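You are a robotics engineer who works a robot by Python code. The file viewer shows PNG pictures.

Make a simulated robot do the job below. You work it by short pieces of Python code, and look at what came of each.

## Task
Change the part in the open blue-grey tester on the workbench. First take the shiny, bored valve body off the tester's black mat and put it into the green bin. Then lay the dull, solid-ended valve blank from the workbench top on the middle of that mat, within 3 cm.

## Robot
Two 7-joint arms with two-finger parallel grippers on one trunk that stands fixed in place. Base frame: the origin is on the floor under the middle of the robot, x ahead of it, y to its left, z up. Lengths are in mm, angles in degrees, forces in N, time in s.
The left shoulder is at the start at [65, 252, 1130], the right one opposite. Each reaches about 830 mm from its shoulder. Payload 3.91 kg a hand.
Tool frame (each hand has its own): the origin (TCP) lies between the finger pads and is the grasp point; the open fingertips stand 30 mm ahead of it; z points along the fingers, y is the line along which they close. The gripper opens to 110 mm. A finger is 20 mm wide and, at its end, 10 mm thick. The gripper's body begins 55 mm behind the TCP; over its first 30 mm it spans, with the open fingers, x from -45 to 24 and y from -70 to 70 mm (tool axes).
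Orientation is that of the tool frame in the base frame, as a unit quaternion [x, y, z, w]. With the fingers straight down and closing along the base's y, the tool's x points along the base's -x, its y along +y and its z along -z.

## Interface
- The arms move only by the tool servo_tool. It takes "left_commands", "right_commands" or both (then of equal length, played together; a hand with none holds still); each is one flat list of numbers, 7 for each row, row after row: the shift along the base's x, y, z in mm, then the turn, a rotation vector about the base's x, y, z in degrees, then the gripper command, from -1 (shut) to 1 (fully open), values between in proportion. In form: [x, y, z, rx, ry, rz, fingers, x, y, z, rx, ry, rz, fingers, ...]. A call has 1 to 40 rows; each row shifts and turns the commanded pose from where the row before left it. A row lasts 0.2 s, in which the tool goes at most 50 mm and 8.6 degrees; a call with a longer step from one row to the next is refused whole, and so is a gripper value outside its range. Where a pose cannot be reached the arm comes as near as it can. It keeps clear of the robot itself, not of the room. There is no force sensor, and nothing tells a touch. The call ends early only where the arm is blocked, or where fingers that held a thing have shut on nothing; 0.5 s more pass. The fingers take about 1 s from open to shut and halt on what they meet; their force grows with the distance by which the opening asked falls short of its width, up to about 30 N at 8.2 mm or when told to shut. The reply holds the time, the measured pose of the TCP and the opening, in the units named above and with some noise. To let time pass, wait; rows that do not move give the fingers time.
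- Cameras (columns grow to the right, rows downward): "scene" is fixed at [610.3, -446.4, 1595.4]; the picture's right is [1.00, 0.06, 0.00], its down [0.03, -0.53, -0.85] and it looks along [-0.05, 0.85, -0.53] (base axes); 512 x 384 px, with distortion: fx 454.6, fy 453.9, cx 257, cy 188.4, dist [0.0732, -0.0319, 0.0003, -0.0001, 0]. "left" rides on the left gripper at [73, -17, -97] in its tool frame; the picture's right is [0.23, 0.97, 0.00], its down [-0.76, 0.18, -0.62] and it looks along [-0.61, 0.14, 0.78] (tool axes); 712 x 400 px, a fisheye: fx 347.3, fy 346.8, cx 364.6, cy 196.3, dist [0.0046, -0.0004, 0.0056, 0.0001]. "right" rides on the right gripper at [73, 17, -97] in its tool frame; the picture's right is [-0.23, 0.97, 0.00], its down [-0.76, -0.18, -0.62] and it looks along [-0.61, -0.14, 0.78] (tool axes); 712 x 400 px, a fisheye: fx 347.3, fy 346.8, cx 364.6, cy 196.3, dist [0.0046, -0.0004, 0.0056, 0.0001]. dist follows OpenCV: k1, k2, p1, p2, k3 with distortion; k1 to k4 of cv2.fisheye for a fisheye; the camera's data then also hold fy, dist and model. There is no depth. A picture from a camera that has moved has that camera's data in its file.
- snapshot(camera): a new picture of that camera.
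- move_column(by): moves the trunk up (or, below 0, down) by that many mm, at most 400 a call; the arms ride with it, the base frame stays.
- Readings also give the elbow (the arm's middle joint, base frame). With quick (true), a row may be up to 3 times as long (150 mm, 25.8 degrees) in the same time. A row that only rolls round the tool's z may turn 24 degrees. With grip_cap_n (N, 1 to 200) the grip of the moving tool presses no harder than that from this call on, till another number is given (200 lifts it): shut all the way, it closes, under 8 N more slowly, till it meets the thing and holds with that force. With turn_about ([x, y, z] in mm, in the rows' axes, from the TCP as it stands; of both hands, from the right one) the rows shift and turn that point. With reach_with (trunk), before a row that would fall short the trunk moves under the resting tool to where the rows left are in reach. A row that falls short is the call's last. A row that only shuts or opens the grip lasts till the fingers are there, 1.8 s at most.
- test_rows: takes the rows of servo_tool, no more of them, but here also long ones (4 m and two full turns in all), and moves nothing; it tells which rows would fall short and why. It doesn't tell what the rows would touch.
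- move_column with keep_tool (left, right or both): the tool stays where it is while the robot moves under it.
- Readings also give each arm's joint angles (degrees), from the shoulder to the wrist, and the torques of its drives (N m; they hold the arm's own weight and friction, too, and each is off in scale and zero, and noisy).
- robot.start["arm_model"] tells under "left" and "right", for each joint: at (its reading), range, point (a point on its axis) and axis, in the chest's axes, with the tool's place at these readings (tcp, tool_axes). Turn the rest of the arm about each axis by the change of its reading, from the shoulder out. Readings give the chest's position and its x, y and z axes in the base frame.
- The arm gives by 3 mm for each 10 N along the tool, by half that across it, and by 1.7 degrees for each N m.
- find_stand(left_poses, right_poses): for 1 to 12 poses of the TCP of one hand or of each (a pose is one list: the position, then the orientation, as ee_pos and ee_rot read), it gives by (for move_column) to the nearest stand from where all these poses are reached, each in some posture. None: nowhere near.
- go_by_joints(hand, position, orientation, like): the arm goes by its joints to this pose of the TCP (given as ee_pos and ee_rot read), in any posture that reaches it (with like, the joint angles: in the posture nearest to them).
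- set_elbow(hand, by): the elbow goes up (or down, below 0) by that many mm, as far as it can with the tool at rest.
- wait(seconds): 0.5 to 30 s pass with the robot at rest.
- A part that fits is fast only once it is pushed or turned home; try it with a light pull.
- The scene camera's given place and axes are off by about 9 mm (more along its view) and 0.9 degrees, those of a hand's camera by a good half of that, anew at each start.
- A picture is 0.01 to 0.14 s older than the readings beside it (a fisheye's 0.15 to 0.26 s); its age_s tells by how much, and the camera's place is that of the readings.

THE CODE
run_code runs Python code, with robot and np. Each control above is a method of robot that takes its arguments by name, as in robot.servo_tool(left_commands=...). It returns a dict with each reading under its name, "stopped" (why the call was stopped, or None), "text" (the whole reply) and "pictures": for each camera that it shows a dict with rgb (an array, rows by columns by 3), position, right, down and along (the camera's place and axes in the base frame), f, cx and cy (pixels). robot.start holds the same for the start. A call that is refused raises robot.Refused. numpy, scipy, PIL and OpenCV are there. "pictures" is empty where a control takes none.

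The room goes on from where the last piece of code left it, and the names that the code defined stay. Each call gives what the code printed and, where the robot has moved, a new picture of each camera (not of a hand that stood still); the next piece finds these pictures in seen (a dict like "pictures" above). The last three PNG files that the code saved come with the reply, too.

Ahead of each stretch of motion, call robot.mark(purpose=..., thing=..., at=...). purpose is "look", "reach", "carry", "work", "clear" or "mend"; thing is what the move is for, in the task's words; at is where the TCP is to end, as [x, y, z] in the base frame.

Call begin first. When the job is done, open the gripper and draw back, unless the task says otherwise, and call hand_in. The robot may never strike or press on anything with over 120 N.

Request:
begin()

```text
The code runs in /workdir/runs/start0.
t: 0.0
left_ee_pos: [326.7, 284.2, 1302.6]
left_ee_rot: [0.0, 1.0, 0.001, 0.0]
left_gripper_width: 110.4
left_joint angles: [26.1, 138.2, 41.4, 102.3, -32.1, 104.8, -139.8]
left_joint torques: [4.7, 7.66, 5.27, -3.87, 0.01, 0.03, 0.01]
left_elbow: [95.6, 458.4, 1392.2]
right_ee_pos: [431.2, -18.9, 1245.2]
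right_ee_rot: [-0.001, 1.0, 0.0, 0.001]
right_gripper_width: 109.9
right_joint angles: [145.3, 10.2, -72.3, 79.5, -64.6, 115.2, -100.5]
right_joint torques: [14.17, 1.4, 7.78, -3.39, 0.0, 0.16, -0.08]
right_elbow: [354.5, -281.6, 1291.1]
trunk travel left (down, up): [-394.0, 121.0]
chest position: [46.8, -0.1, 1139.9]
chest axes: [[0.8879, 0.0002, -0.4601], [-0.0002, 1.0, 0.0], [0.4601, 0.0001, 0.8879]]
at 0 s; pictures: scene, right, left
```

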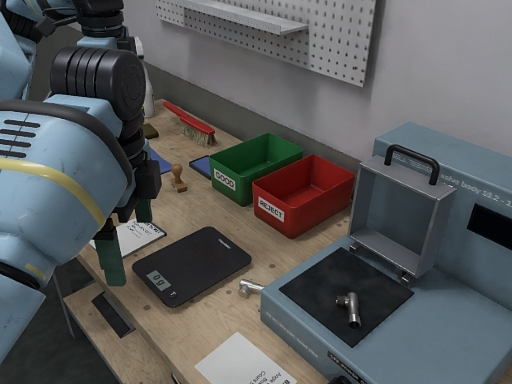

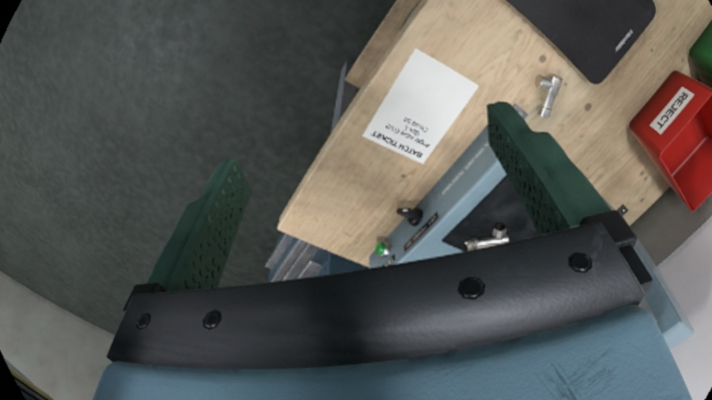

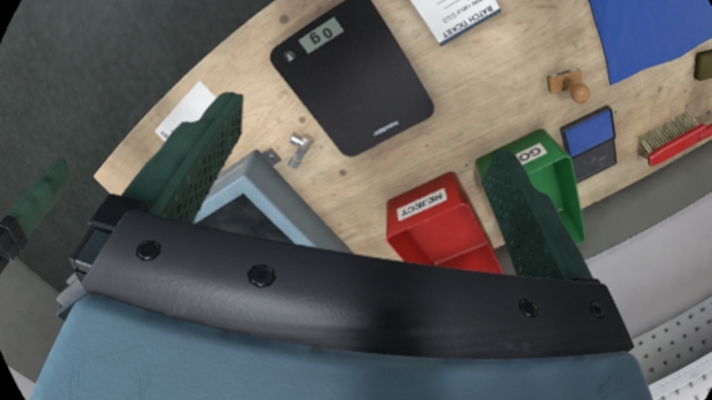

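```python
import cv2, json, os
from PIL import Image
S=robot.start
print(S.keys())
print(S['text'])
print(S['arm_model'])
for k,p in S['pictures'].items():
    print(k,{a:(b if a!='rgb' else b.shape) for a,b in p.items()})
def save(img,name,box=None,s=2):
    im=Image.fromarray(np.asarray(img,dtype=np.uint8))
    if box: im=im.crop(box)
    im=im.resize((int(im.width*s),int(im.height*s)),Image.BICUBIC); im.save(name)
for k,p in S['pictures'].items():
    save(p['rgb'],k+'0.png',s=3 if k=='scene' else 2)
```

```text
dict_keys(['stopped', 'text', 't', 'left_ee_pos', 'left_ee_rot', 'left_gripper_width', 'left_joint angles', 'left_joint torques', 'left_elbow', 'right_ee_pos', 'right_ee_rot', 'right_gripper_width', 'right_joint angles', 'right_joint torques', 'right_elbow', 'trunk travel left (down, up)', 'chest position', 'chest axes', 'pictures', 'arm_model'])
t: 0.0
left_ee_pos: [326.7, 284.2, 1302.6]
left_ee_rot: [0.0, 1.0, 0.001, 0.0]
left_gripper_width: 110.4
left_joint angles: [26.1, 138.2, 41.4, 102.3, -32.1, 104.8, -139.8]
left_joint torques: [4.7, 7.66, 5.27, -3.87, 0.01, 0.03, 0.01]
left_elbow: [95.6, 458.4, 1392.2]
right_ee_pos: [431.2, -18.9, 1245.2]
right_ee_rot: [-0.001, 1.0, 0.0, 0.001]
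right_gripper_width: 109.9
right_joint angles: [145.3, 10.2, -72.3, 79.5, -64.6, 115.2, -100.5]
right_joint torques: [14.17, 1.4, 7.78, -3.39, 0.0, 0.16, -0.08]
right_elbow: [354.5, -281.6, 1291.1]
trunk travel left (down, up): [-394.0, 121.0]
chest position: [46.8, -0.1, 1139.9]
chest axes: [[0.8879, 0.0002, -0.4601], [-0.0002, 1.0, 0.0], [0.4601, 0.0001, 0.8879]]
{'left': {'at': [26.05, 138.24, 41.44, 102.3, -32.14, 104.76, -139.82], 'range': [[-66.0, 170.0], [-23.0, 147.0], [-147.0, 147.0], [2.0, 144.0], [-164.0, 164.0], [-115.0, 115.0], [-172.0, 172.0]], 'point': [[20.0, 182.0, 0.0], [20.0, 252.0, 0.0], [-12.7, 318.5, 66.9], [-74.6, 458.8, 244.8], [-28.2, 413.8, 324.7], [84.3, 283.4, 442.9], [109.6, 283.4, 394.0]], 'axis': [[0.0, -1.0, 0.0], [0.8984, 0.0, 0.4392], [0.3276, -0.666, -0.6702], [0.8138, 0.5592, -0.1579], [-0.5387, 0.6242, -0.5658], [0.5733, 0.7637, 0.2967], [-0.4598, 0.0001, 0.888]], 'slides': [False, False, False, False, False, False, False], 'tcp': [171.7, 283.4, 274.1], 'tool_axes': [[-0.888, 0.0004, -0.4598], [0.0004, 1.0, 0.0001], [0.4598, -0.0001, -0.888]]}, 'right': {'at': [145.25, 10.18, -72.3, 79.51, -64.57, 115.16, -100.53], 'range': [[-66.0, 170.0], [-23.0, 147.0], [-147.0, 147.0], [2.0, 144.0], [-164.0, 164.0], [-115.0, 115.0], [-172.0, 172.0]], 'point': [[20.0, -182.0, 0.0], [20.0, -252.0, 0.0], [76.0, -269.6, 80.7], [202.1, -282.7, 278.5], [214.6, -205.5, 345.2], [204.3, -19.6, 440.0], [229.7, -19.6, 391.2]], 'axis': [[0.0, -1.0, 0.0], [0.8217, 0.0, -0.5699], [0.561, -0.1767, 0.8088], [-0.8134, -0.2992, 0.4988], [-0.0492, 0.8899, 0.4535], [-0.8727, 0.1825, -0.4528], [0.4606, 0.0001, -0.8876]], 'slides': [False, False, False, False, False, False, False], 'tcp': [291.9, -19.6, 271.3], 'tool_axes': [[-0.8876, -0.0003, -0.4606], [-0.0003, 1.0,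 -0.0001], [0.4606, 0.0001, -0.8876]]}}
scene {'position': array([ 610.3, -446.4, 1595.4]), 'right': array([0.9983, 0.0586, 0.    ]), 'down': array([ 0.031 , -0.5283, -0.8485]), 'along': array([-0.0497,  0.847 , -0.5292]), 'f': 454.6, 'cx': 257.0, 'cy': 188.4, 'fy': 453.9, 'dist': array([ 0.0732, -0.0319,  0.0003, -0.0001,  0.    ]), 'model': 'radial', 'age_s': 0.072, 'rgb': (384, 512, 3)}
right {'position': array([ 359.3,   -3. , 1344.6]), 'right': array([ 0.2257,  0.9742, -0.0011]), 'down': array([ 0.7624, -0.1761,  0.6227]), 'along': array([ 0.6064, -0.1414, -0.7825]), 'f': 347.3, 'cx': 364.6, 'cy': 196.3, 'fy': 346.8, 'dist': array([ 0.0046, -0.0004,  0.0056,  0.0001]), 'model': 'fisheye', 'age_s': 0.163, 'rgb': (400, 712, 3)}
left {'position': array([ 251.6,  267.1, 1402.1]), 'right': array([-2.271e-01,  9.739e-01,  4.000e-04]), 'down': array([0.7619, 0.1775, 0.6228]), 'along': array([ 0.6065,  0.1417, -0.7824]), 'f': 347.3, 'cx': 364.6, 'cy': 196.3, 'fy': 346.8, 'dist': array([ 0.0046, -0.0004,  0.0056,  0.0001]), 'model': 'fisheye', 'age_s': 0.222, 'rgb': (400, 712, 3)}
at 0 s; pictures: scene0.png, right0.png, left0.png
```

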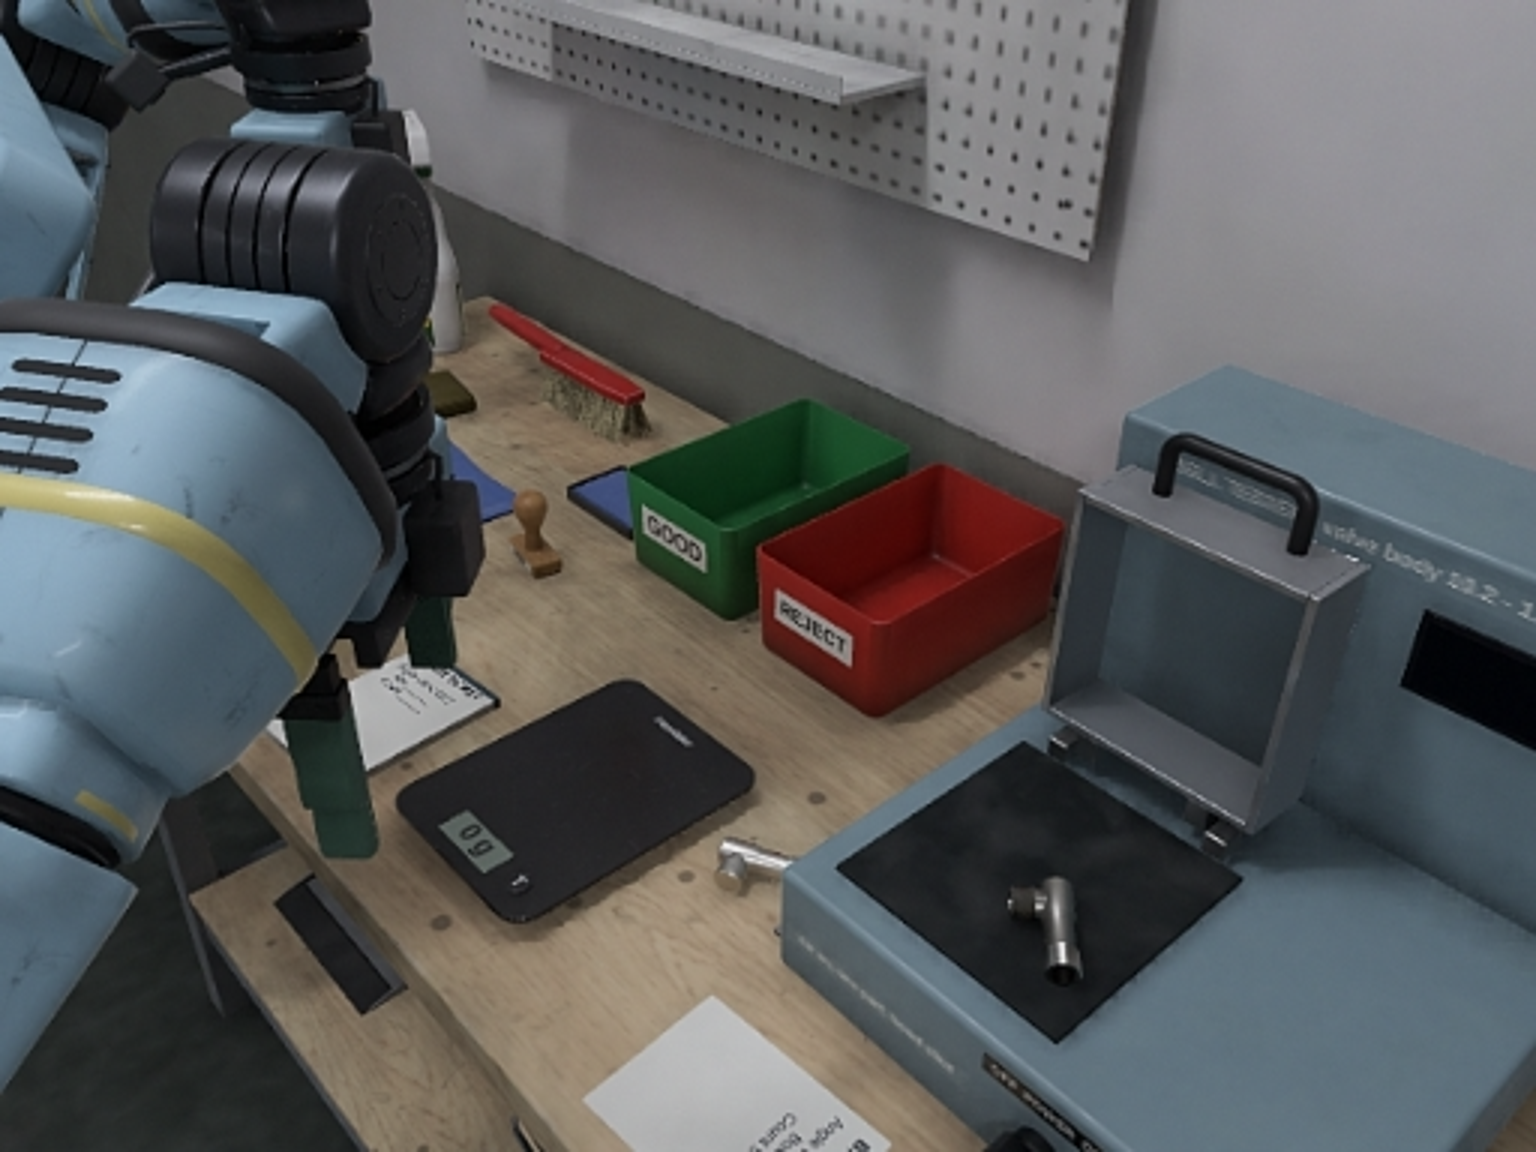

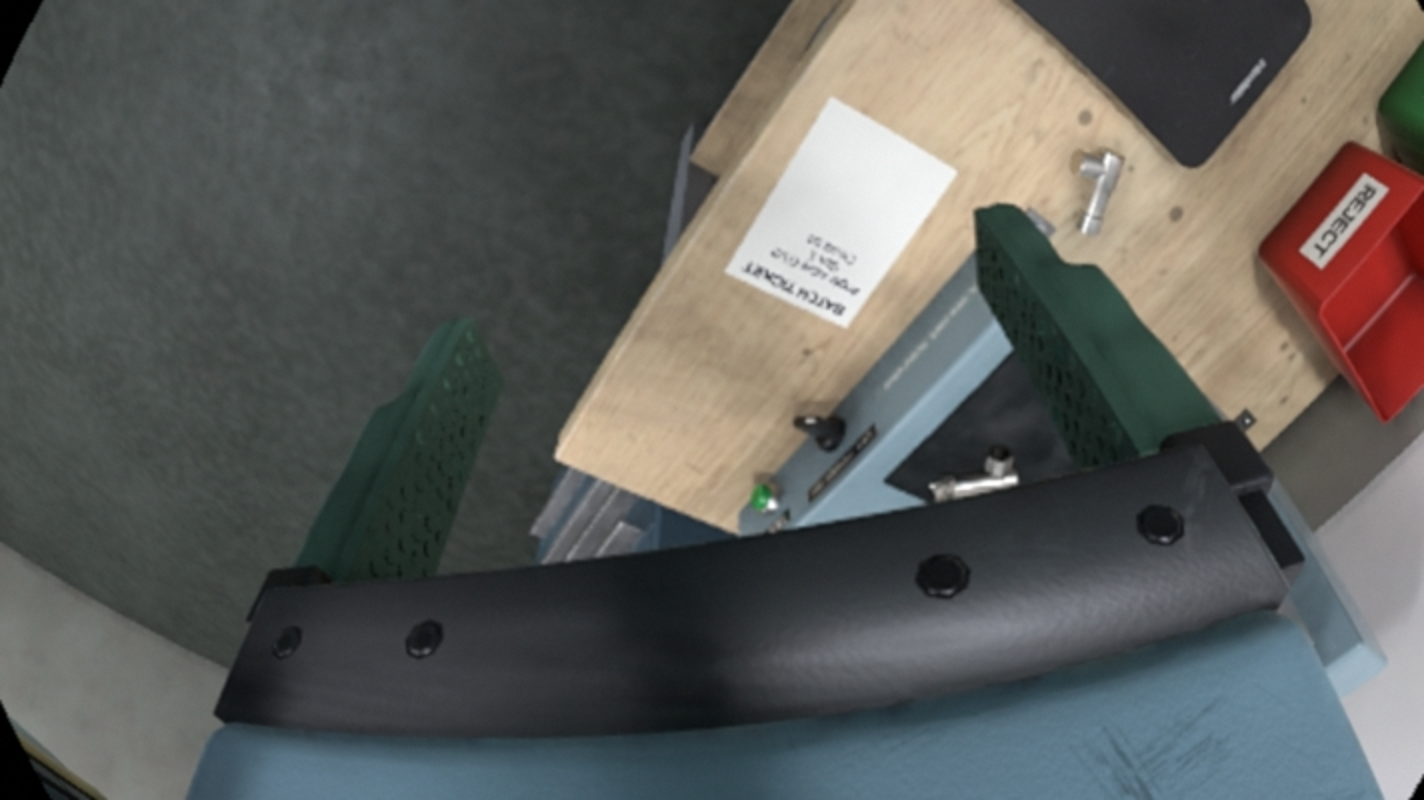

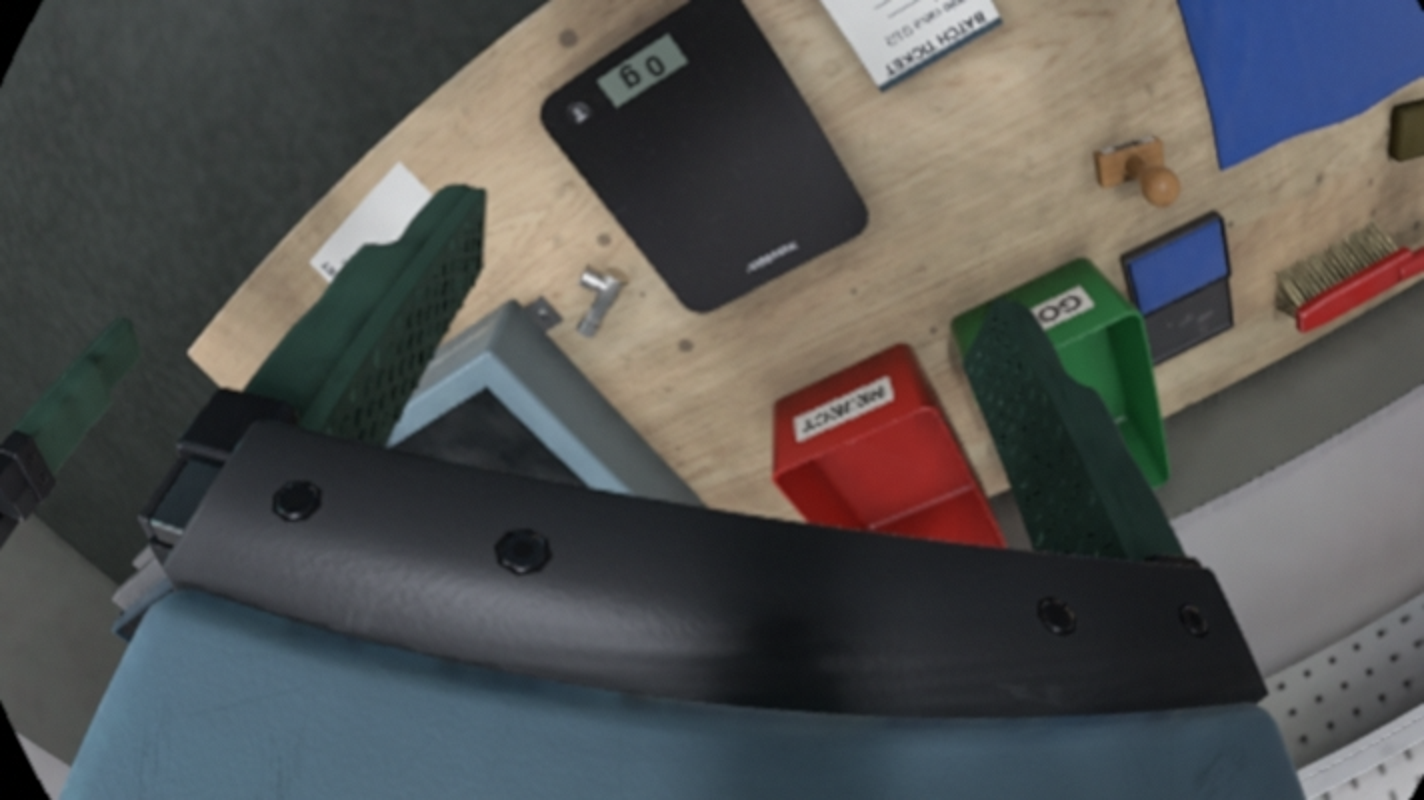

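```python
from scipy.spatial.transform import Rotation as Rot
from scipy.optimize import least_squares
def KK(p): return np.array([[p['f'],0,p['cx']],[0,p['fy'],p['cy']],[0,0,1.]])
def RR(p): return np.array([p['right'],p['down'],p['along']]).T
def ray(p,uv):
    uv=np.array(uv,float).reshape(1,1,2)
    if p['model']=='fisheye':
        x=(uv[0,0,0]-p['cx'])/p['f']; y=(uv[0,0,1]-p['cy'])/p['fy']
        td=np.hypot(x,y); t=td; k=p['dist']
        for _ in range(20): t=td/(1+k[0]*t**2+k[1]*t**4+k[2]*t**6+k[3]*t**8)
        d=np.array([np.sin(t)*x/td,np.sin(t)*y/td,np.cos(t)])
    else:
        n=cv2.undistortPoints(uv,KK(p),np.array(p['dist'])).ravel(); d=np.array([n[0],n[1],1.])
    d=RR(p)@d
    return np.array(p['position'],float),d/np.linalg.norm(d)
def proj(p,X):
    X=np.atleast_2d(np.array(X,float)); c=(X-p['position'])@RR(p)
    if p['model']=='fisheye':
        r=np.hypot(c[:,0],c[:,1]); t=np.arctan2(r,c[:,2]); k=p['dist']
        td=t*(1+k[0]*t**2+k[1]*t**4+k[2]*t**6+k[3]*t**8)
        return np.c_[p['cx']+p['f']*td*c[:,0]/r,p['cy']+p['fy']*td*c[:,1]/r]
    return cv2.projectPoints(c,np.zeros(3),np.zeros(3),KK(p),np.array(p['dist']))[0].reshape(-1,2)
def onz(p,uv,z):
    o,d=ray(p,uv); return o+d*(z-o[2])/d[2]
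def tri(obs):
    A=np.zeros((3,3));b=np.zeros(3);rs=[]
    for p,uv in obs:
        o,d=ray(p,uv);M=np.eye(3)-np.outer(d,d);A+=M;b+=M@o;rs.append((o,M))
    X=np.linalg.solve(A,b)
    return X.round(1),[round(float(np.linalg.norm(M@(X-o))),1) for o,M in rs]
def avg(cam,n=6):
    ps=[robot.snapshot(camera=cam)['pictures'][cam] for _ in range(n)]
    p=dict(ps[0]); p['rgb']=np.mean([q['rgb'] for q in ps],0).round().astype(np.uint8)
    for k in ['position','right','down','along']: p[k]=np.mean([q[k] for q in ps],0)
    return p
P0={c:avg(c) for c in ['scene','right','left']}
def up(uv,s): return ((np.array(uv)+.5)/s-.5)
sc,ri,le=P0['scene'],P0['right'],P0['left']
pts={
'knotA':[(sc,up((686,877),3)),(ri,up((1085,117),2)),(le,up((604,239),2))],
'knotB':[(sc,up((817,798),3)),(ri,up((1176,214),2)),(le,up((685,345),2))],
'knotC':[(sc,up((441,922),3)),(le,up((568,38),2))],
'paper1':[(sc,up((584,1100),3)),(ri,up((832,97),2)),(le,up((399,163),2))],
'paper2':[(sc,up((712,996),3)),(ri,up((957,173),2))],
'matFL':[(sc,up((835,866),3)),(le,up((487,387),2))],
'matFR':[(sc,up((1057,1043),3)),(ri,up((884,482),2))],
'valveside':[(sc,up((1012,903),3)),(ri,up((1000,455),2))],
'stamp':[(sc,up((531,505),3)),(le,up((1161,186),2))],
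'blankside':[(sc,up((728,880),3)),(ri,up((1079,162),2)),(le,up((584,276),2))],
}
for k,o in pts.items(): print(k,tri(o))
save(sc['rgb'],'a.png',(220,230,440,370),6)
save(ri['rgb'],'b.png',(420,50,620,270),5)
save(le['rgb'],'c.png',(190,100,360,250),6)
```

```text
knotA (array([510.8, 220.3, 914.1]), [11.2, 14.0, 8.8])
knotB (array([597.3, 303.4, 913.8]), [12.5, 13.7, 8.7])
knotC (array([352.5, 178.7, 920.3]), [4.4, 4.4])
paper1 (array([472.1,  45.9, 916. ]), [8.2, 12.4, 9.3])
paper2 (array([537.7, 107.5, 939.8]), [6.0, 6.0])
matFL (array([608.2, 159.5, 998.6]), [6.4, 6.4])
matFR (array([ 725.6,   27.5, 1011.4]), [5.4, 5.4])
valveside (array([ 709.5,  110.1, 1022.7]), [6.5, 6.5])
stamp (array([326.8, 601.5, 990.9]), [8.1, 8.1])
blankside (array([540.5, 209.8, 924.2]), [10.6, 13.0, 8.0])
at 0 s; pictures: a.png, b.png, c.png
```

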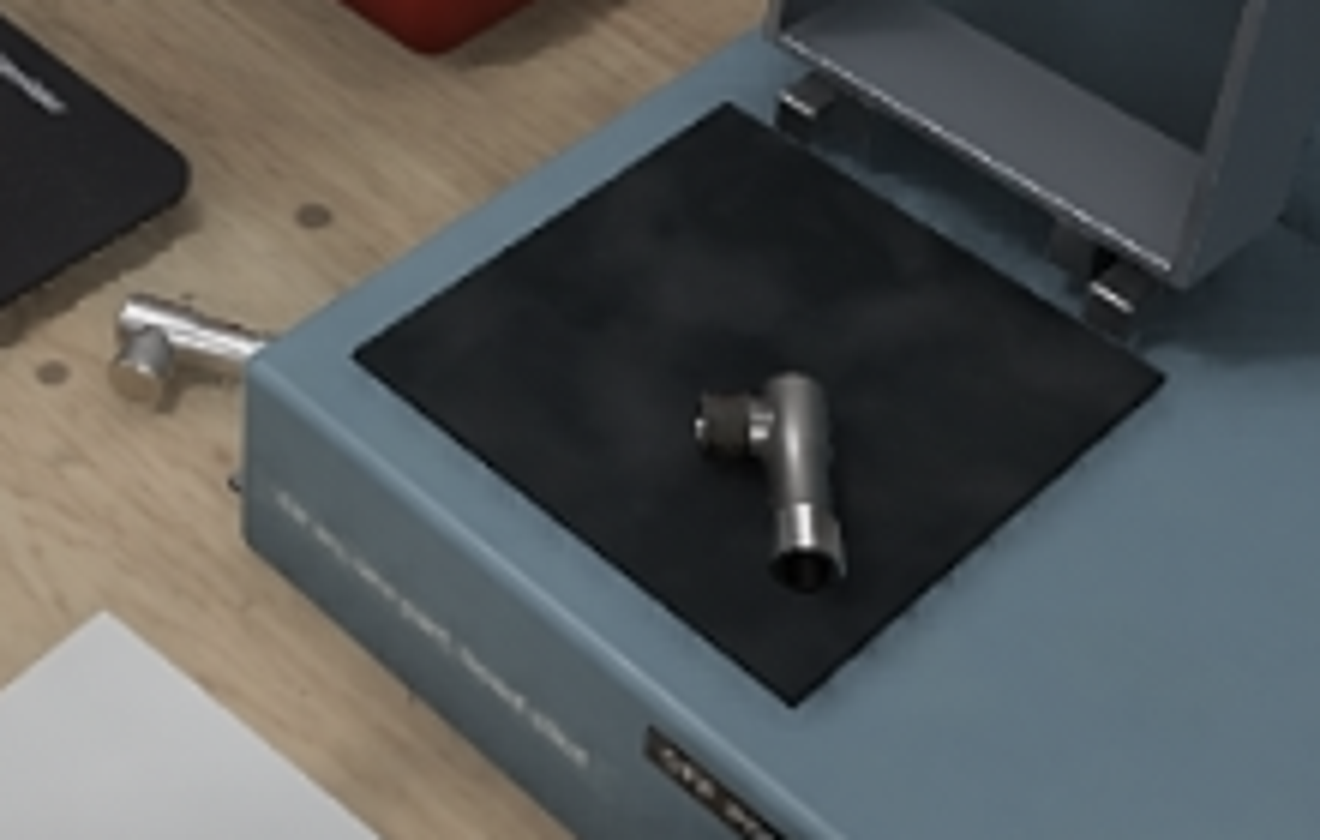

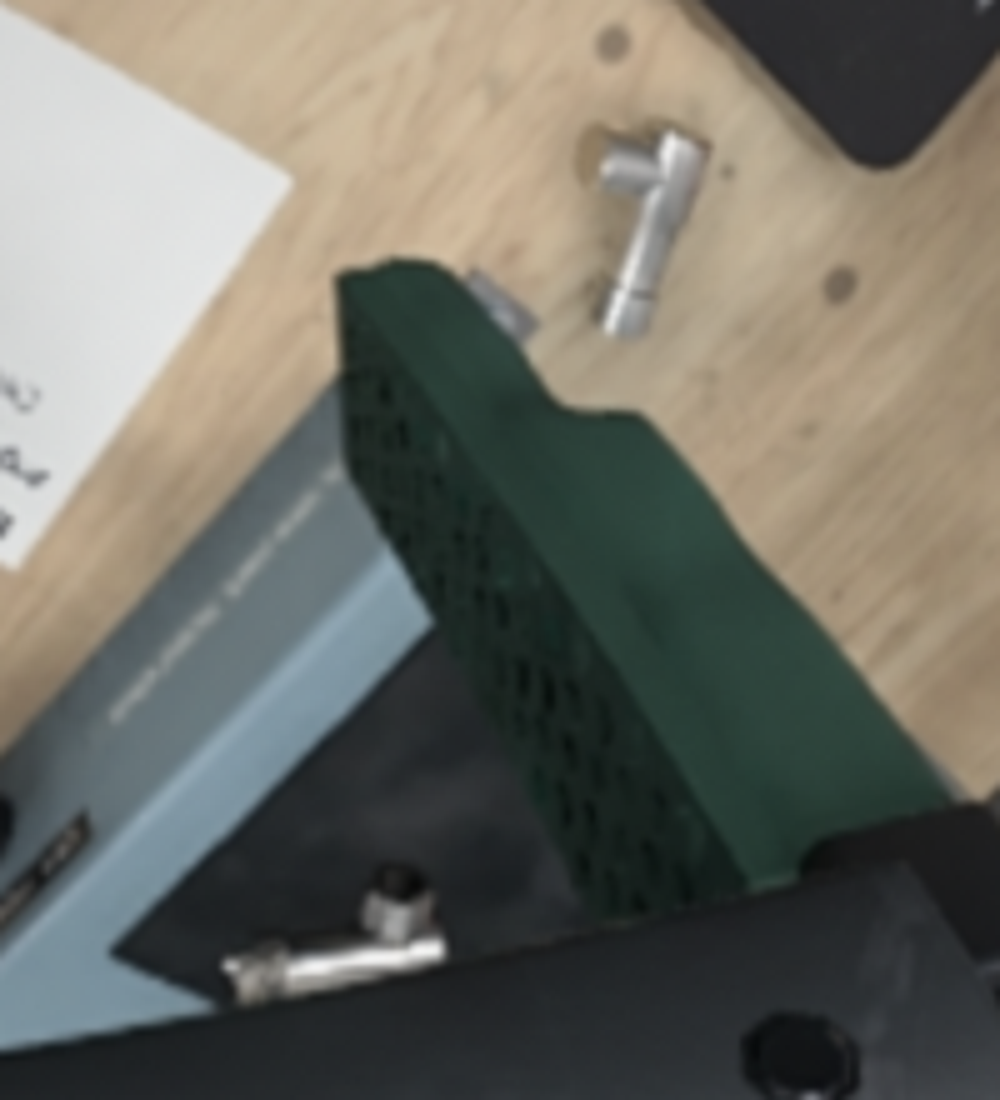

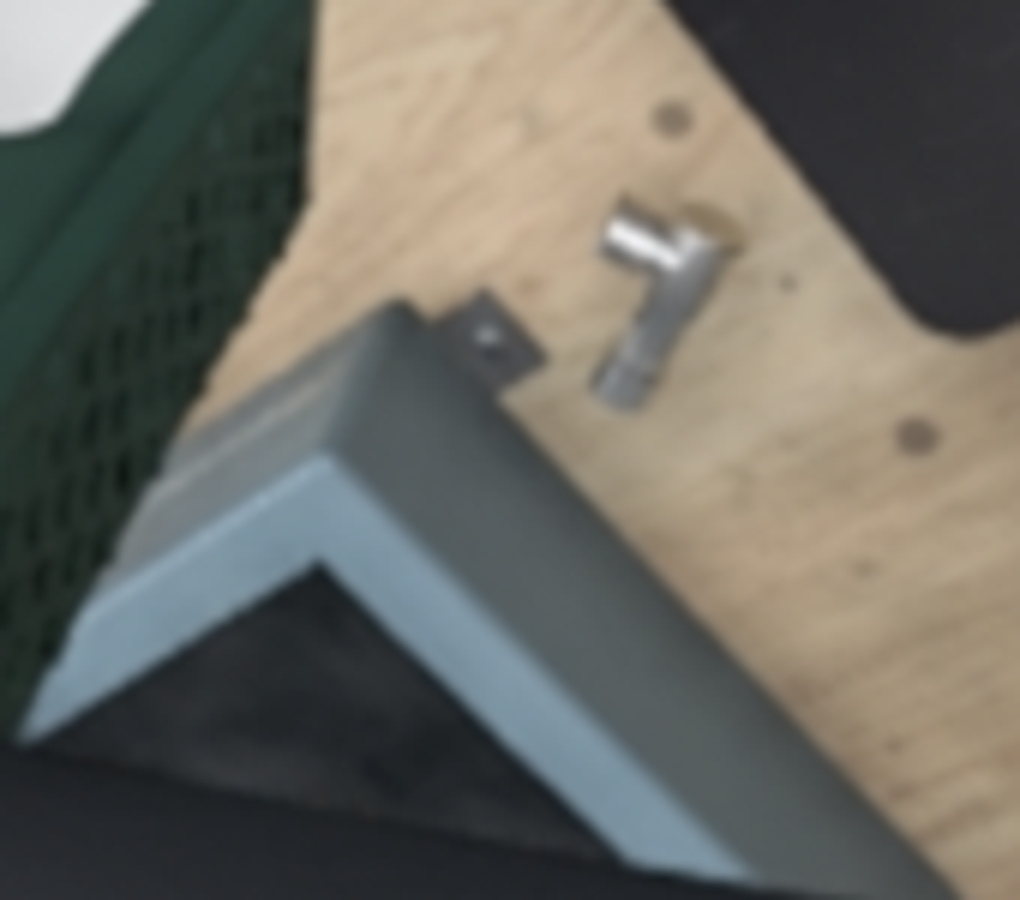

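```python
def grid(p,name,box,s,step=10):
    im=Image.fromarray(p['rgb']).crop(box); im=np.array(im.resize((im.width*s,im.height*s),Image.BICUBIC))
    for u in range((box[0]//step+1)*step,box[2],step):
        x=int((u-box[0]+.5)*s)
        cv2.line(im,(x,0),(x,8),(255,255,0),1); cv2.putText(im,str(u),(x-12,20),0,.35,(255,255,0),1)
    for v in range((box[1]//step+1)*step,box[3],step):
        y=int((v-box[1]+.5)*s)
        cv2.line(im,(0,y),(8,y),(255,255,0),1); cv2.putText(im,str(v),(10,y+4),0,.35,(255,255,0),1)
    Image.fromarray(im).save(name)
save(sc['rgb'],'a.png',(110,110,370,320),5)
save(ri['rgb'],'b.png',(480,0,712,230),5)
save(le['rgb'],'c.png',(350,0,630,280),4)
```

```text
at 0 s; pictures: a.png, b.png, c.png
```

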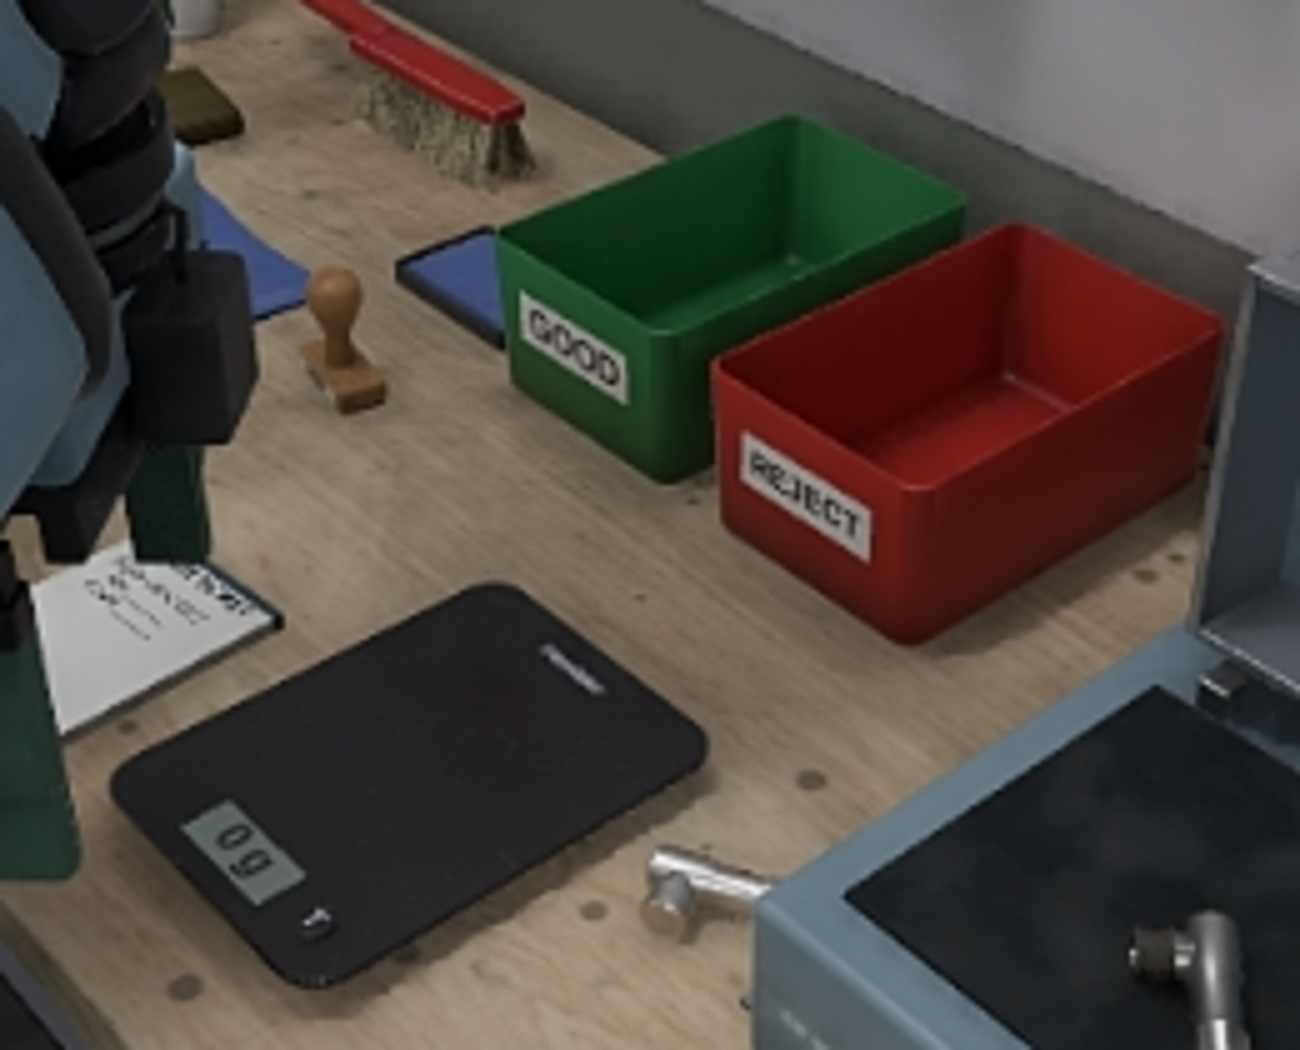

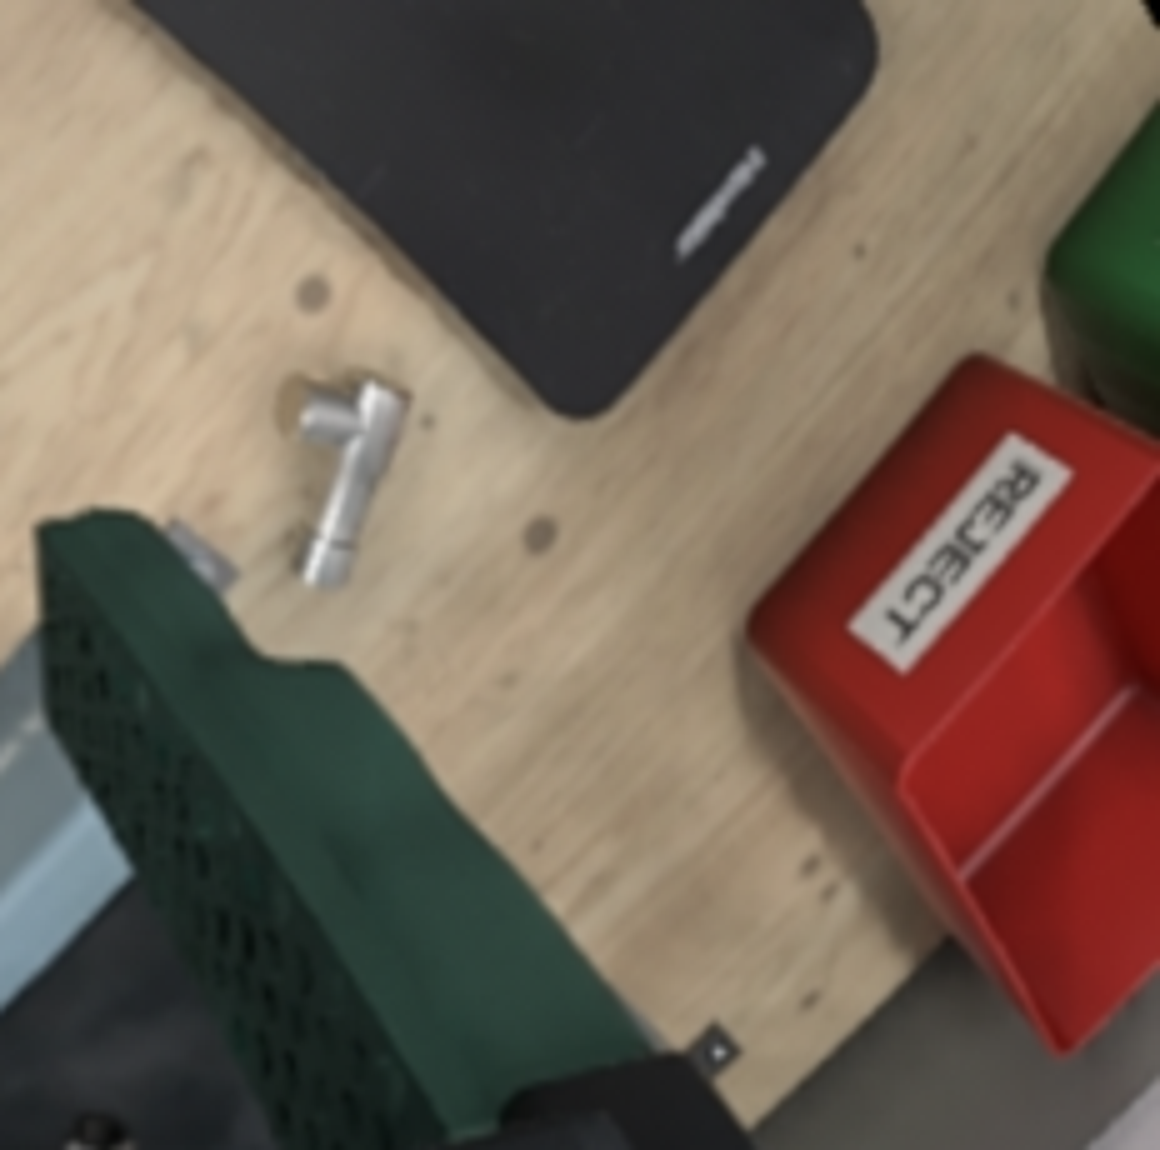

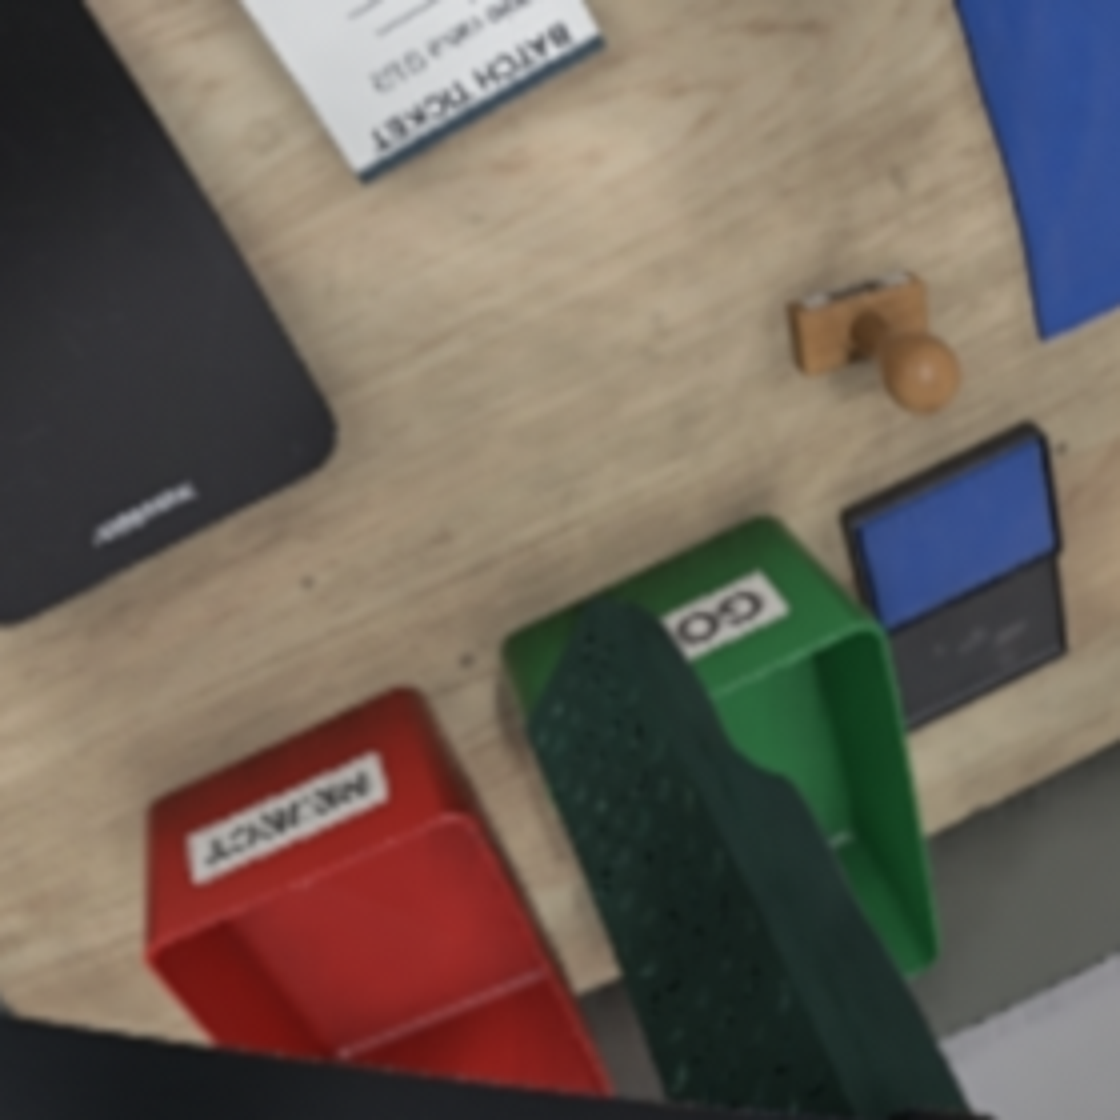

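```python
def cr(uv,o,s): return (np.array(uv,float)+.5)/s-.5+np.array(o)
A=lambda u,v:cr((u,v),(110,110),5); B=lambda u,v:cr((u,v),(480,0),5); C=lambda u,v:cr((u,v),(350,0),4)
A1=lambda u,v:cr((u,v),(220,230),6); B1=lambda u,v:cr((u,v),(420,50),5); C1=lambda u,v:cr((u,v),(190,100),6)
views={'s':('scene',sc),'r0':('right',ri),'l0':('left',le)}
# name: (plane group, obs)
OBS={
'knotA':('T',{'s':A1(52,373),'r0':B(313,293),'l0':C1(672,118)}),
'knotB':('T',{'s':A1(314,215),'r0':B(540,535),'l0':C1(916,437)}),
'knotC':('T',{'s':A(184,987),'l0':up((568,38),2)}),
'spk1':('T',{'s':A(640,597),'r0':B(859,250),'l0':C(308,581)}),
'spk2':('T',{'s':A(692,500),'r0':B(1013,298),'l0':C(466,660)}),
'spk3':('T',{'r0':B(427,421),'l0':C1(788,283)}),
'spk4':('T',{'s':A(1146,576),'r0':B(811,865)}),
'spk5':('T',{'s':A(1177,558),'r0':B(829,891)}),
'paper1':('T',{'s':up((584,1100),3),'r0':up((832,97),2),'l0':up((399,162),2)}),
'paper2':('T',{'s':A1(106,610),'r0':B1(294,182)}),
'matFL':('M',{'s':A1(351,356),'l0':C1(320,560)}),
'matFR':('M',{'s':A1(793,709),'r0':B1(108,953)}),
'rejTL':(None,{'s':A(742,432),'r0':B(1074,472),'l0':C(387,799)}),
'rejBL':(None,{'s':A(743,478),'r0':B(1013,432),'l0':C(376,751)}),
'rejTR':(None,{'s':A(871,513),'r0':B(903,675),'l0':C(195,885)}),
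'rejBR':(None,{'s':A(869,562),'r0':B(847,627),'l0':C(190,836)}),
'goodTL':(None,{'s':A(520,290),'l0':C(790,611)}),
'goodBL':(None,{'s':A(523,336),'l0':C(761,570)}),
'stamp':(None,{'s':A(334,293),'l0':C(921,373)}),
'logo':(None,{'s':A(573,670),'r0':B(720,205),'l0':C(146,513)}),
'pad':(None,{'s':A(283,619),'l0':C(364,184)}),
'disp1':(None,{'s':A(181,828),'l0':up((668,33),2)}),
'disp2':(None,{'s':A(228,800),'l0':up((688,64),2)}),
'disp3':(None,{'s':A(307,875),'l0':up((617,108),2)}),
'disp4':(None,{'s':A(259,906),'l0':up((597,77),2)}),
}
cams=['scene','right','left']
def corr(p,e):
    q=dict(p);R=RR(p);q['position']=np.array(p['position'])+R@e[:3]
    R2=R@Rot.from_rotvec(np.radians(e[3:])).as_matrix()
    q['right'],q['down'],q['along']=R2.T;return q
E={c:np.zeros(6) for c in cams}
extra=lambda Ec,V:[]
def BA(verbose=True):
    global E,PT,ZG
    names=list(OBS);groups=sorted({g for g,_ in OBS.values() if g})
    X0=[tri([(corr(views[v][1],E[views[v][0]]),uv) for v,uv in OBS[n][1].items()])[0] for n in names]
    z0=[np.mean([X0[i][2] for i,n in enumerate(names) if OBS[n][0]==g]) for g in groups]
    vn=[v for v in views if views[v][0]!='scene']
    x0=np.r_[np.concatenate([E[c] for c in cams]),z0,np.ravel(X0),np.zeros(6*len(vn))]
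    ng=len(groups);nn=len(names)
    def f(x,ret=False):
        Ec={c:x[6*i:6*i+6] for i,c in enumerate(cams)};zs=dict(zip(groups,x[18:18+ng]));X=x[18+ng:18+ng+3*nn].reshape(-1,3)
        ev=dict(zip(vn,x[18+ng+3*nn:].reshape(-1,6)))
        V={v:corr(p,Ec[c]+ev.get(v,0)) for v,(c,p) in views.items()}
        r=[Ec['scene']/np.array([5,5,8,.55,.55,.55]),Ec['right']/np.array([3,3,4,.3,.3,.3]),Ec['left']/np.array([3,3,4,.3,.3,.3])]
        for v in vn: r.append(ev[v]/np.array([.3,.3,.3,.06,.06,.06]))
        rep={}
        for n,Xi in zip(names,X):
            g,o=OBS[n]
            for v,uv in o.items():
                d=proj(V[v],Xi)[0]-uv; r.append(d/.4); rep.setdefault(n,[]).append(round(float(np.linalg.norm(d)),1))
            if g: r.append([(Xi[2]-zs[g])/.3])
        r+=extra(Ec,V)
        if ret: return Ec,zs,dict(zip(names,X)),rep
        return np.concatenate(r)
    s=least_squares(f,x0,loss='soft_l1',f_scale=2.)
    E,ZG,PT,rep=f(s.x,True)
    cov=np.linalg.inv(s.jac.T@s.jac);sd=np.sqrt(np.diag(cov))
    print('cost',s.cost,{c:E[c].round(2) for c in cams},ZG,'sd z',sd[18:18+ng].round(1),'sd pt0',sd[18+ng:21+ng].round(1))
    if verbose:
        for n in names: print(n,PT[n].round(1),rep[n])
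BA()
```

```text
cost 21.448633213884236 {'scene': array([ 1.11,  1.36, -8.03, -1.  ,  0.13, -0.33]), 'right': array([ 2.54, -2.92, -2.44,  0.3 ,  0.32,  0.39]), 'left': array([-2.37,  1.4 ,  0.82, -0.35, -0.09, -0.25])} {'M': np.float64(987.477936392689), 'T': np.float64(901.3239995655102)} sd z [5.  5.9] sd pt0 [3.6 3.3 5.9]
knotA [515.8 220.7 901.3] [0.1, 0.1, 0.1]
knotB [603.9 305.6 901.4] [0.3, 0.1, 0.1]
knotC [358.3 170.1 901.4] [0.2, 0.1]
spk1 [515.  431.9 901.3] [0.1, 0.1, 0.1]
spk2 [534.7 514.7 901.3] [0.3, 0.2, 0.2]
spk3 [560.  259.9 901.3] [0.1, 0.1]
spk4 [766.3 467.  901.3] [0.1, 0.1]
spk5 [783.  482.8 901.3] [0.2, 0.3]
paper1 [476.6  43.  901.3] [0.3, 0.2, 0.1]
paper2 [544.5 121.3 901.4] [0.2, 0.1]
matFL [618.1 150.7 987.5] [0.1, 0.1]
matFR [738.1  31.2 987.5] [0.1, 0.2]
rejTL [562.8 471.9 977. ] [0.5, 0.3, 0.3]
rejBL [562.6 472.8 946.6] [0.4, 0.2, 0.3]
rejTR [627.5 409.8 975.6] [0.5, 0.3, 0.2]
rejBR [627.  409.7 945.4] [0.1, 0.3, 0.2]
goodTL [435.5 599.3 977. ] [0.2, 0.1]
goodBL [435.1 599.5 946.7] [0.2, 0.1]
stamp [329.8 613.9 961.8] [0.0, 0.0]
logo [492.4 354.  918.6] [0.3, 0.3, 0.2]
pad [345.7 397.5 906.5] [0.1, 0.1]
disp1 [339.3 240.8 918.7] [0.2, 0.2]
disp2 [357.2 258.3 920. ] [0.9, 0.5]
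disp3 [399.3 216.  920. ] [0.3, 0.2]
disp4 [380.7 198.4 918.1] [1.1, 0.7]
at 0 s; pictures: none, as the robot has not moved
```

```python
def CV(v): return corr(views[v][1],E[views[v][0]])
s_,r_,l_=CV('s'),CV('r0'),CV('l0')
zT,zM=ZG['T'],ZG['M']
mat=np.array([onz(s_,A1(*uv),zM) for uv in [(351,356),(793,709),(1168,377),(727,100)]])
print(mat.round(1),mat.mean(0),[np.linalg.norm(mat[i]-mat[i-1]).round(1) for i in range(4)])
print('valve bore end',onz(s_,A1(805,568),zM+10),onz(r_,B1(230,982),zM+10))
print('valve top end',onz(s_,A1(795,385),zM+10),onz(r_,B1(445,945),zM+10))
print('valve side end',onz(s_,A1(700,425),zM+10),onz(r_,B1(400,880),zM+10))
print('blank long end',onz(r_,B(322,585),zT+10),onz(l_,C1(613,403),zT+10))
print('blank top end',onz(r_,B(387,385),zT+10),onz(l_,C1(708,232),zT+10),onz(s_,A1(123,313),zT+10))
print('blank side end',onz(r_,B(300,412),zT+10),onz(l_,C1(610,225),zT+10),onz(s_,A1(135,378),zT+10))
print('green FL',tri([(s_,A(497,234)),(l_,C(878,624))]),'BL',tri([(s_,A(795,114)),(l_,C(937,965))]))
print('red FL',tri([(s_,A(714,362)),(l_,C(470,817))]),'FR',tri([(s_,A(917,488)),(l_,C(152,960)),(r_,B(902,785))]))
for uv in [(497,234),(662,333),(967,198),(795,114)]: print('green',onz(s_,A(*uv),1001).round(1))
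for uv in [(714,362),(917,488),(1223,323),(1018,223)]: print('red',onz(s_,A(*uv),1001).round(1))
print('tester corner top',tri([(s_,A1(247,372)),(l_,C1(325,455))]), 'bottom',onz(s_,A1(243,540),zT),onz(l_,C1(398,298),zT))
print('foot',[onz(l_,C1(*uv),zT+3).round(1) for uv in [(484,290),(548,355),(500,395),(435,322)]])
def topview(p,z,x0,x1,y0,y1,res,name,step=50,pts=[]):
    # picture: up=+x, left=+y
    xs=np.arange(x1,x0,-res);ys=np.arange(y1,y0,-res)
    G=np.stack(np.meshgrid(xs,ys,indexing='ij'),-1);X=np.c_[G.reshape(-1,2),np.full(G.shape[0]*G.shape[1],z)]
    uv=proj(p,X).reshape(len(xs),len(ys),2).astype(np.float32)
    im=cv2.remap(p['rgb'],uv[...,0],uv[...,1],cv2.INTER_CUBIC)
    ov=im.copy()
    for x in range(int(np.ceil(x0/step))*step,int(x1),step):
        r=int(round((x1-x)/res));cv2.line(ov,(0,r),(im.shape[1],r),(0,255,255),1)
    for y in range(int(np.ceil(y0/step))*step,int(y1),step):
        c=int(round((y1-y)/res));cv2.line(ov,(c,0),(c,im.shape[0]),(0,255,255),1)
    im=cv2.addWeighted(ov,.3,im,.7,0)
    for x in range(int(np.ceil(x0/step))*step,int(x1),step): cv2.putText(im,'x%d'%x,(2,int((x1-x)/res)-2),0,.4,(255,255,0),1)
    for y in range(int(np.ceil(y0/step))*step,int(y1),step): cv2.putText(im,'y%d'%y,(int((y1-y)/res)+2,12),0,.4,(255,255,0),1)
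    for poly in pts:
        q=np.array([[(y1-a[1])/res,(x1-a[0])/res] for a in poly]).round().astype(np.int32)
        if len(q)==1: cv2.circle(im,tuple(int(v) for v in q[0]),3,(255,0,255),-1)
        else: cv2.polylines(im,[q],True,(255,0,255),1)
    Image.fromarray(im).save(name);return im
topview(s_,zM+10,580,900,-10,320,.4,'a.png')
topview(r_,zT+10,450,700,100,350,.3,'b.png')
topview(l_,zT+10,450,700,100,350,.3,'c.png')
```

```text
[[618.3 150.6 987.5]
 [737.9  31.  987.5]
 [864.9 160.  987.5]
 [744.8 280.  987.5]] [741.47537095 155.41675046 987.47793639] [np.float64(181.0), np.float64(169.1), np.float64(181.1), np.float64(169.8)]
valve bore end [744.67124917  69.77814518 997.47793639] [750.52534574  66.15995661 997.47793639]
valve top end [750.0792492  138.27334255 997.47793639] [753.59787441 134.66883259 997.47793639]
valve side end [720.53795046 120.3031551  997.47793639] [721.29326631 118.74669238 997.47793639]
blank long end [604.29783923 219.42085744 911.32399957] [604.61071087 216.73781521 911.32399957]
blank top end [542.45909566 239.60112084 911.32399957] [542.60717264 236.14159458 911.32399957] [538.85234837 241.22214813 911.32399957]
blank side end [547.45975745 210.91086093 911.32399957] [546.09242911 209.24794476 911.32399957] [545.75558471 210.79842591 911.32399957]
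green FL (array([420.4, 625.2, 996.8]), [0.7, 0.7]) BL (array([ 577. ,  778.6, 1001. ]), [1.3, 1.3])
red FL (array([547.3, 497.1, 999.7]), [0.2, 0.2]) FR (array([ 648.3,  394.6, 1001.6]), [1.8, 1.7, 1.4])
green [ 421.5  616.6 1001. ]
green [ 519.4  520.4 1001. ]
green [ 676.4  676.3 1001. ]
green [ 576.6  775.9 1001. ]
red [ 547.4  494.8 1001. ]
red [ 646.8  393.7 1001. ]
red [ 802.5  549.8 1001. ]
red [ 703.5  649.1 1001. ]
tester corner top (array([587.1, 149.5, 980.4]), [0.8, 0.8]) bottom [585.89633057 152.21087655 901.32399957] [588.83944787 148.85234052 901.32399957]
foot [array([578.9, 174.7, 904.3]), array([597. , 195.3, 904.3]), array([614.2, 182.3, 904.3]), array([592.8, 161.1, 904.3])]
at 0 s; pictures: a.png, b.png, c.png
```

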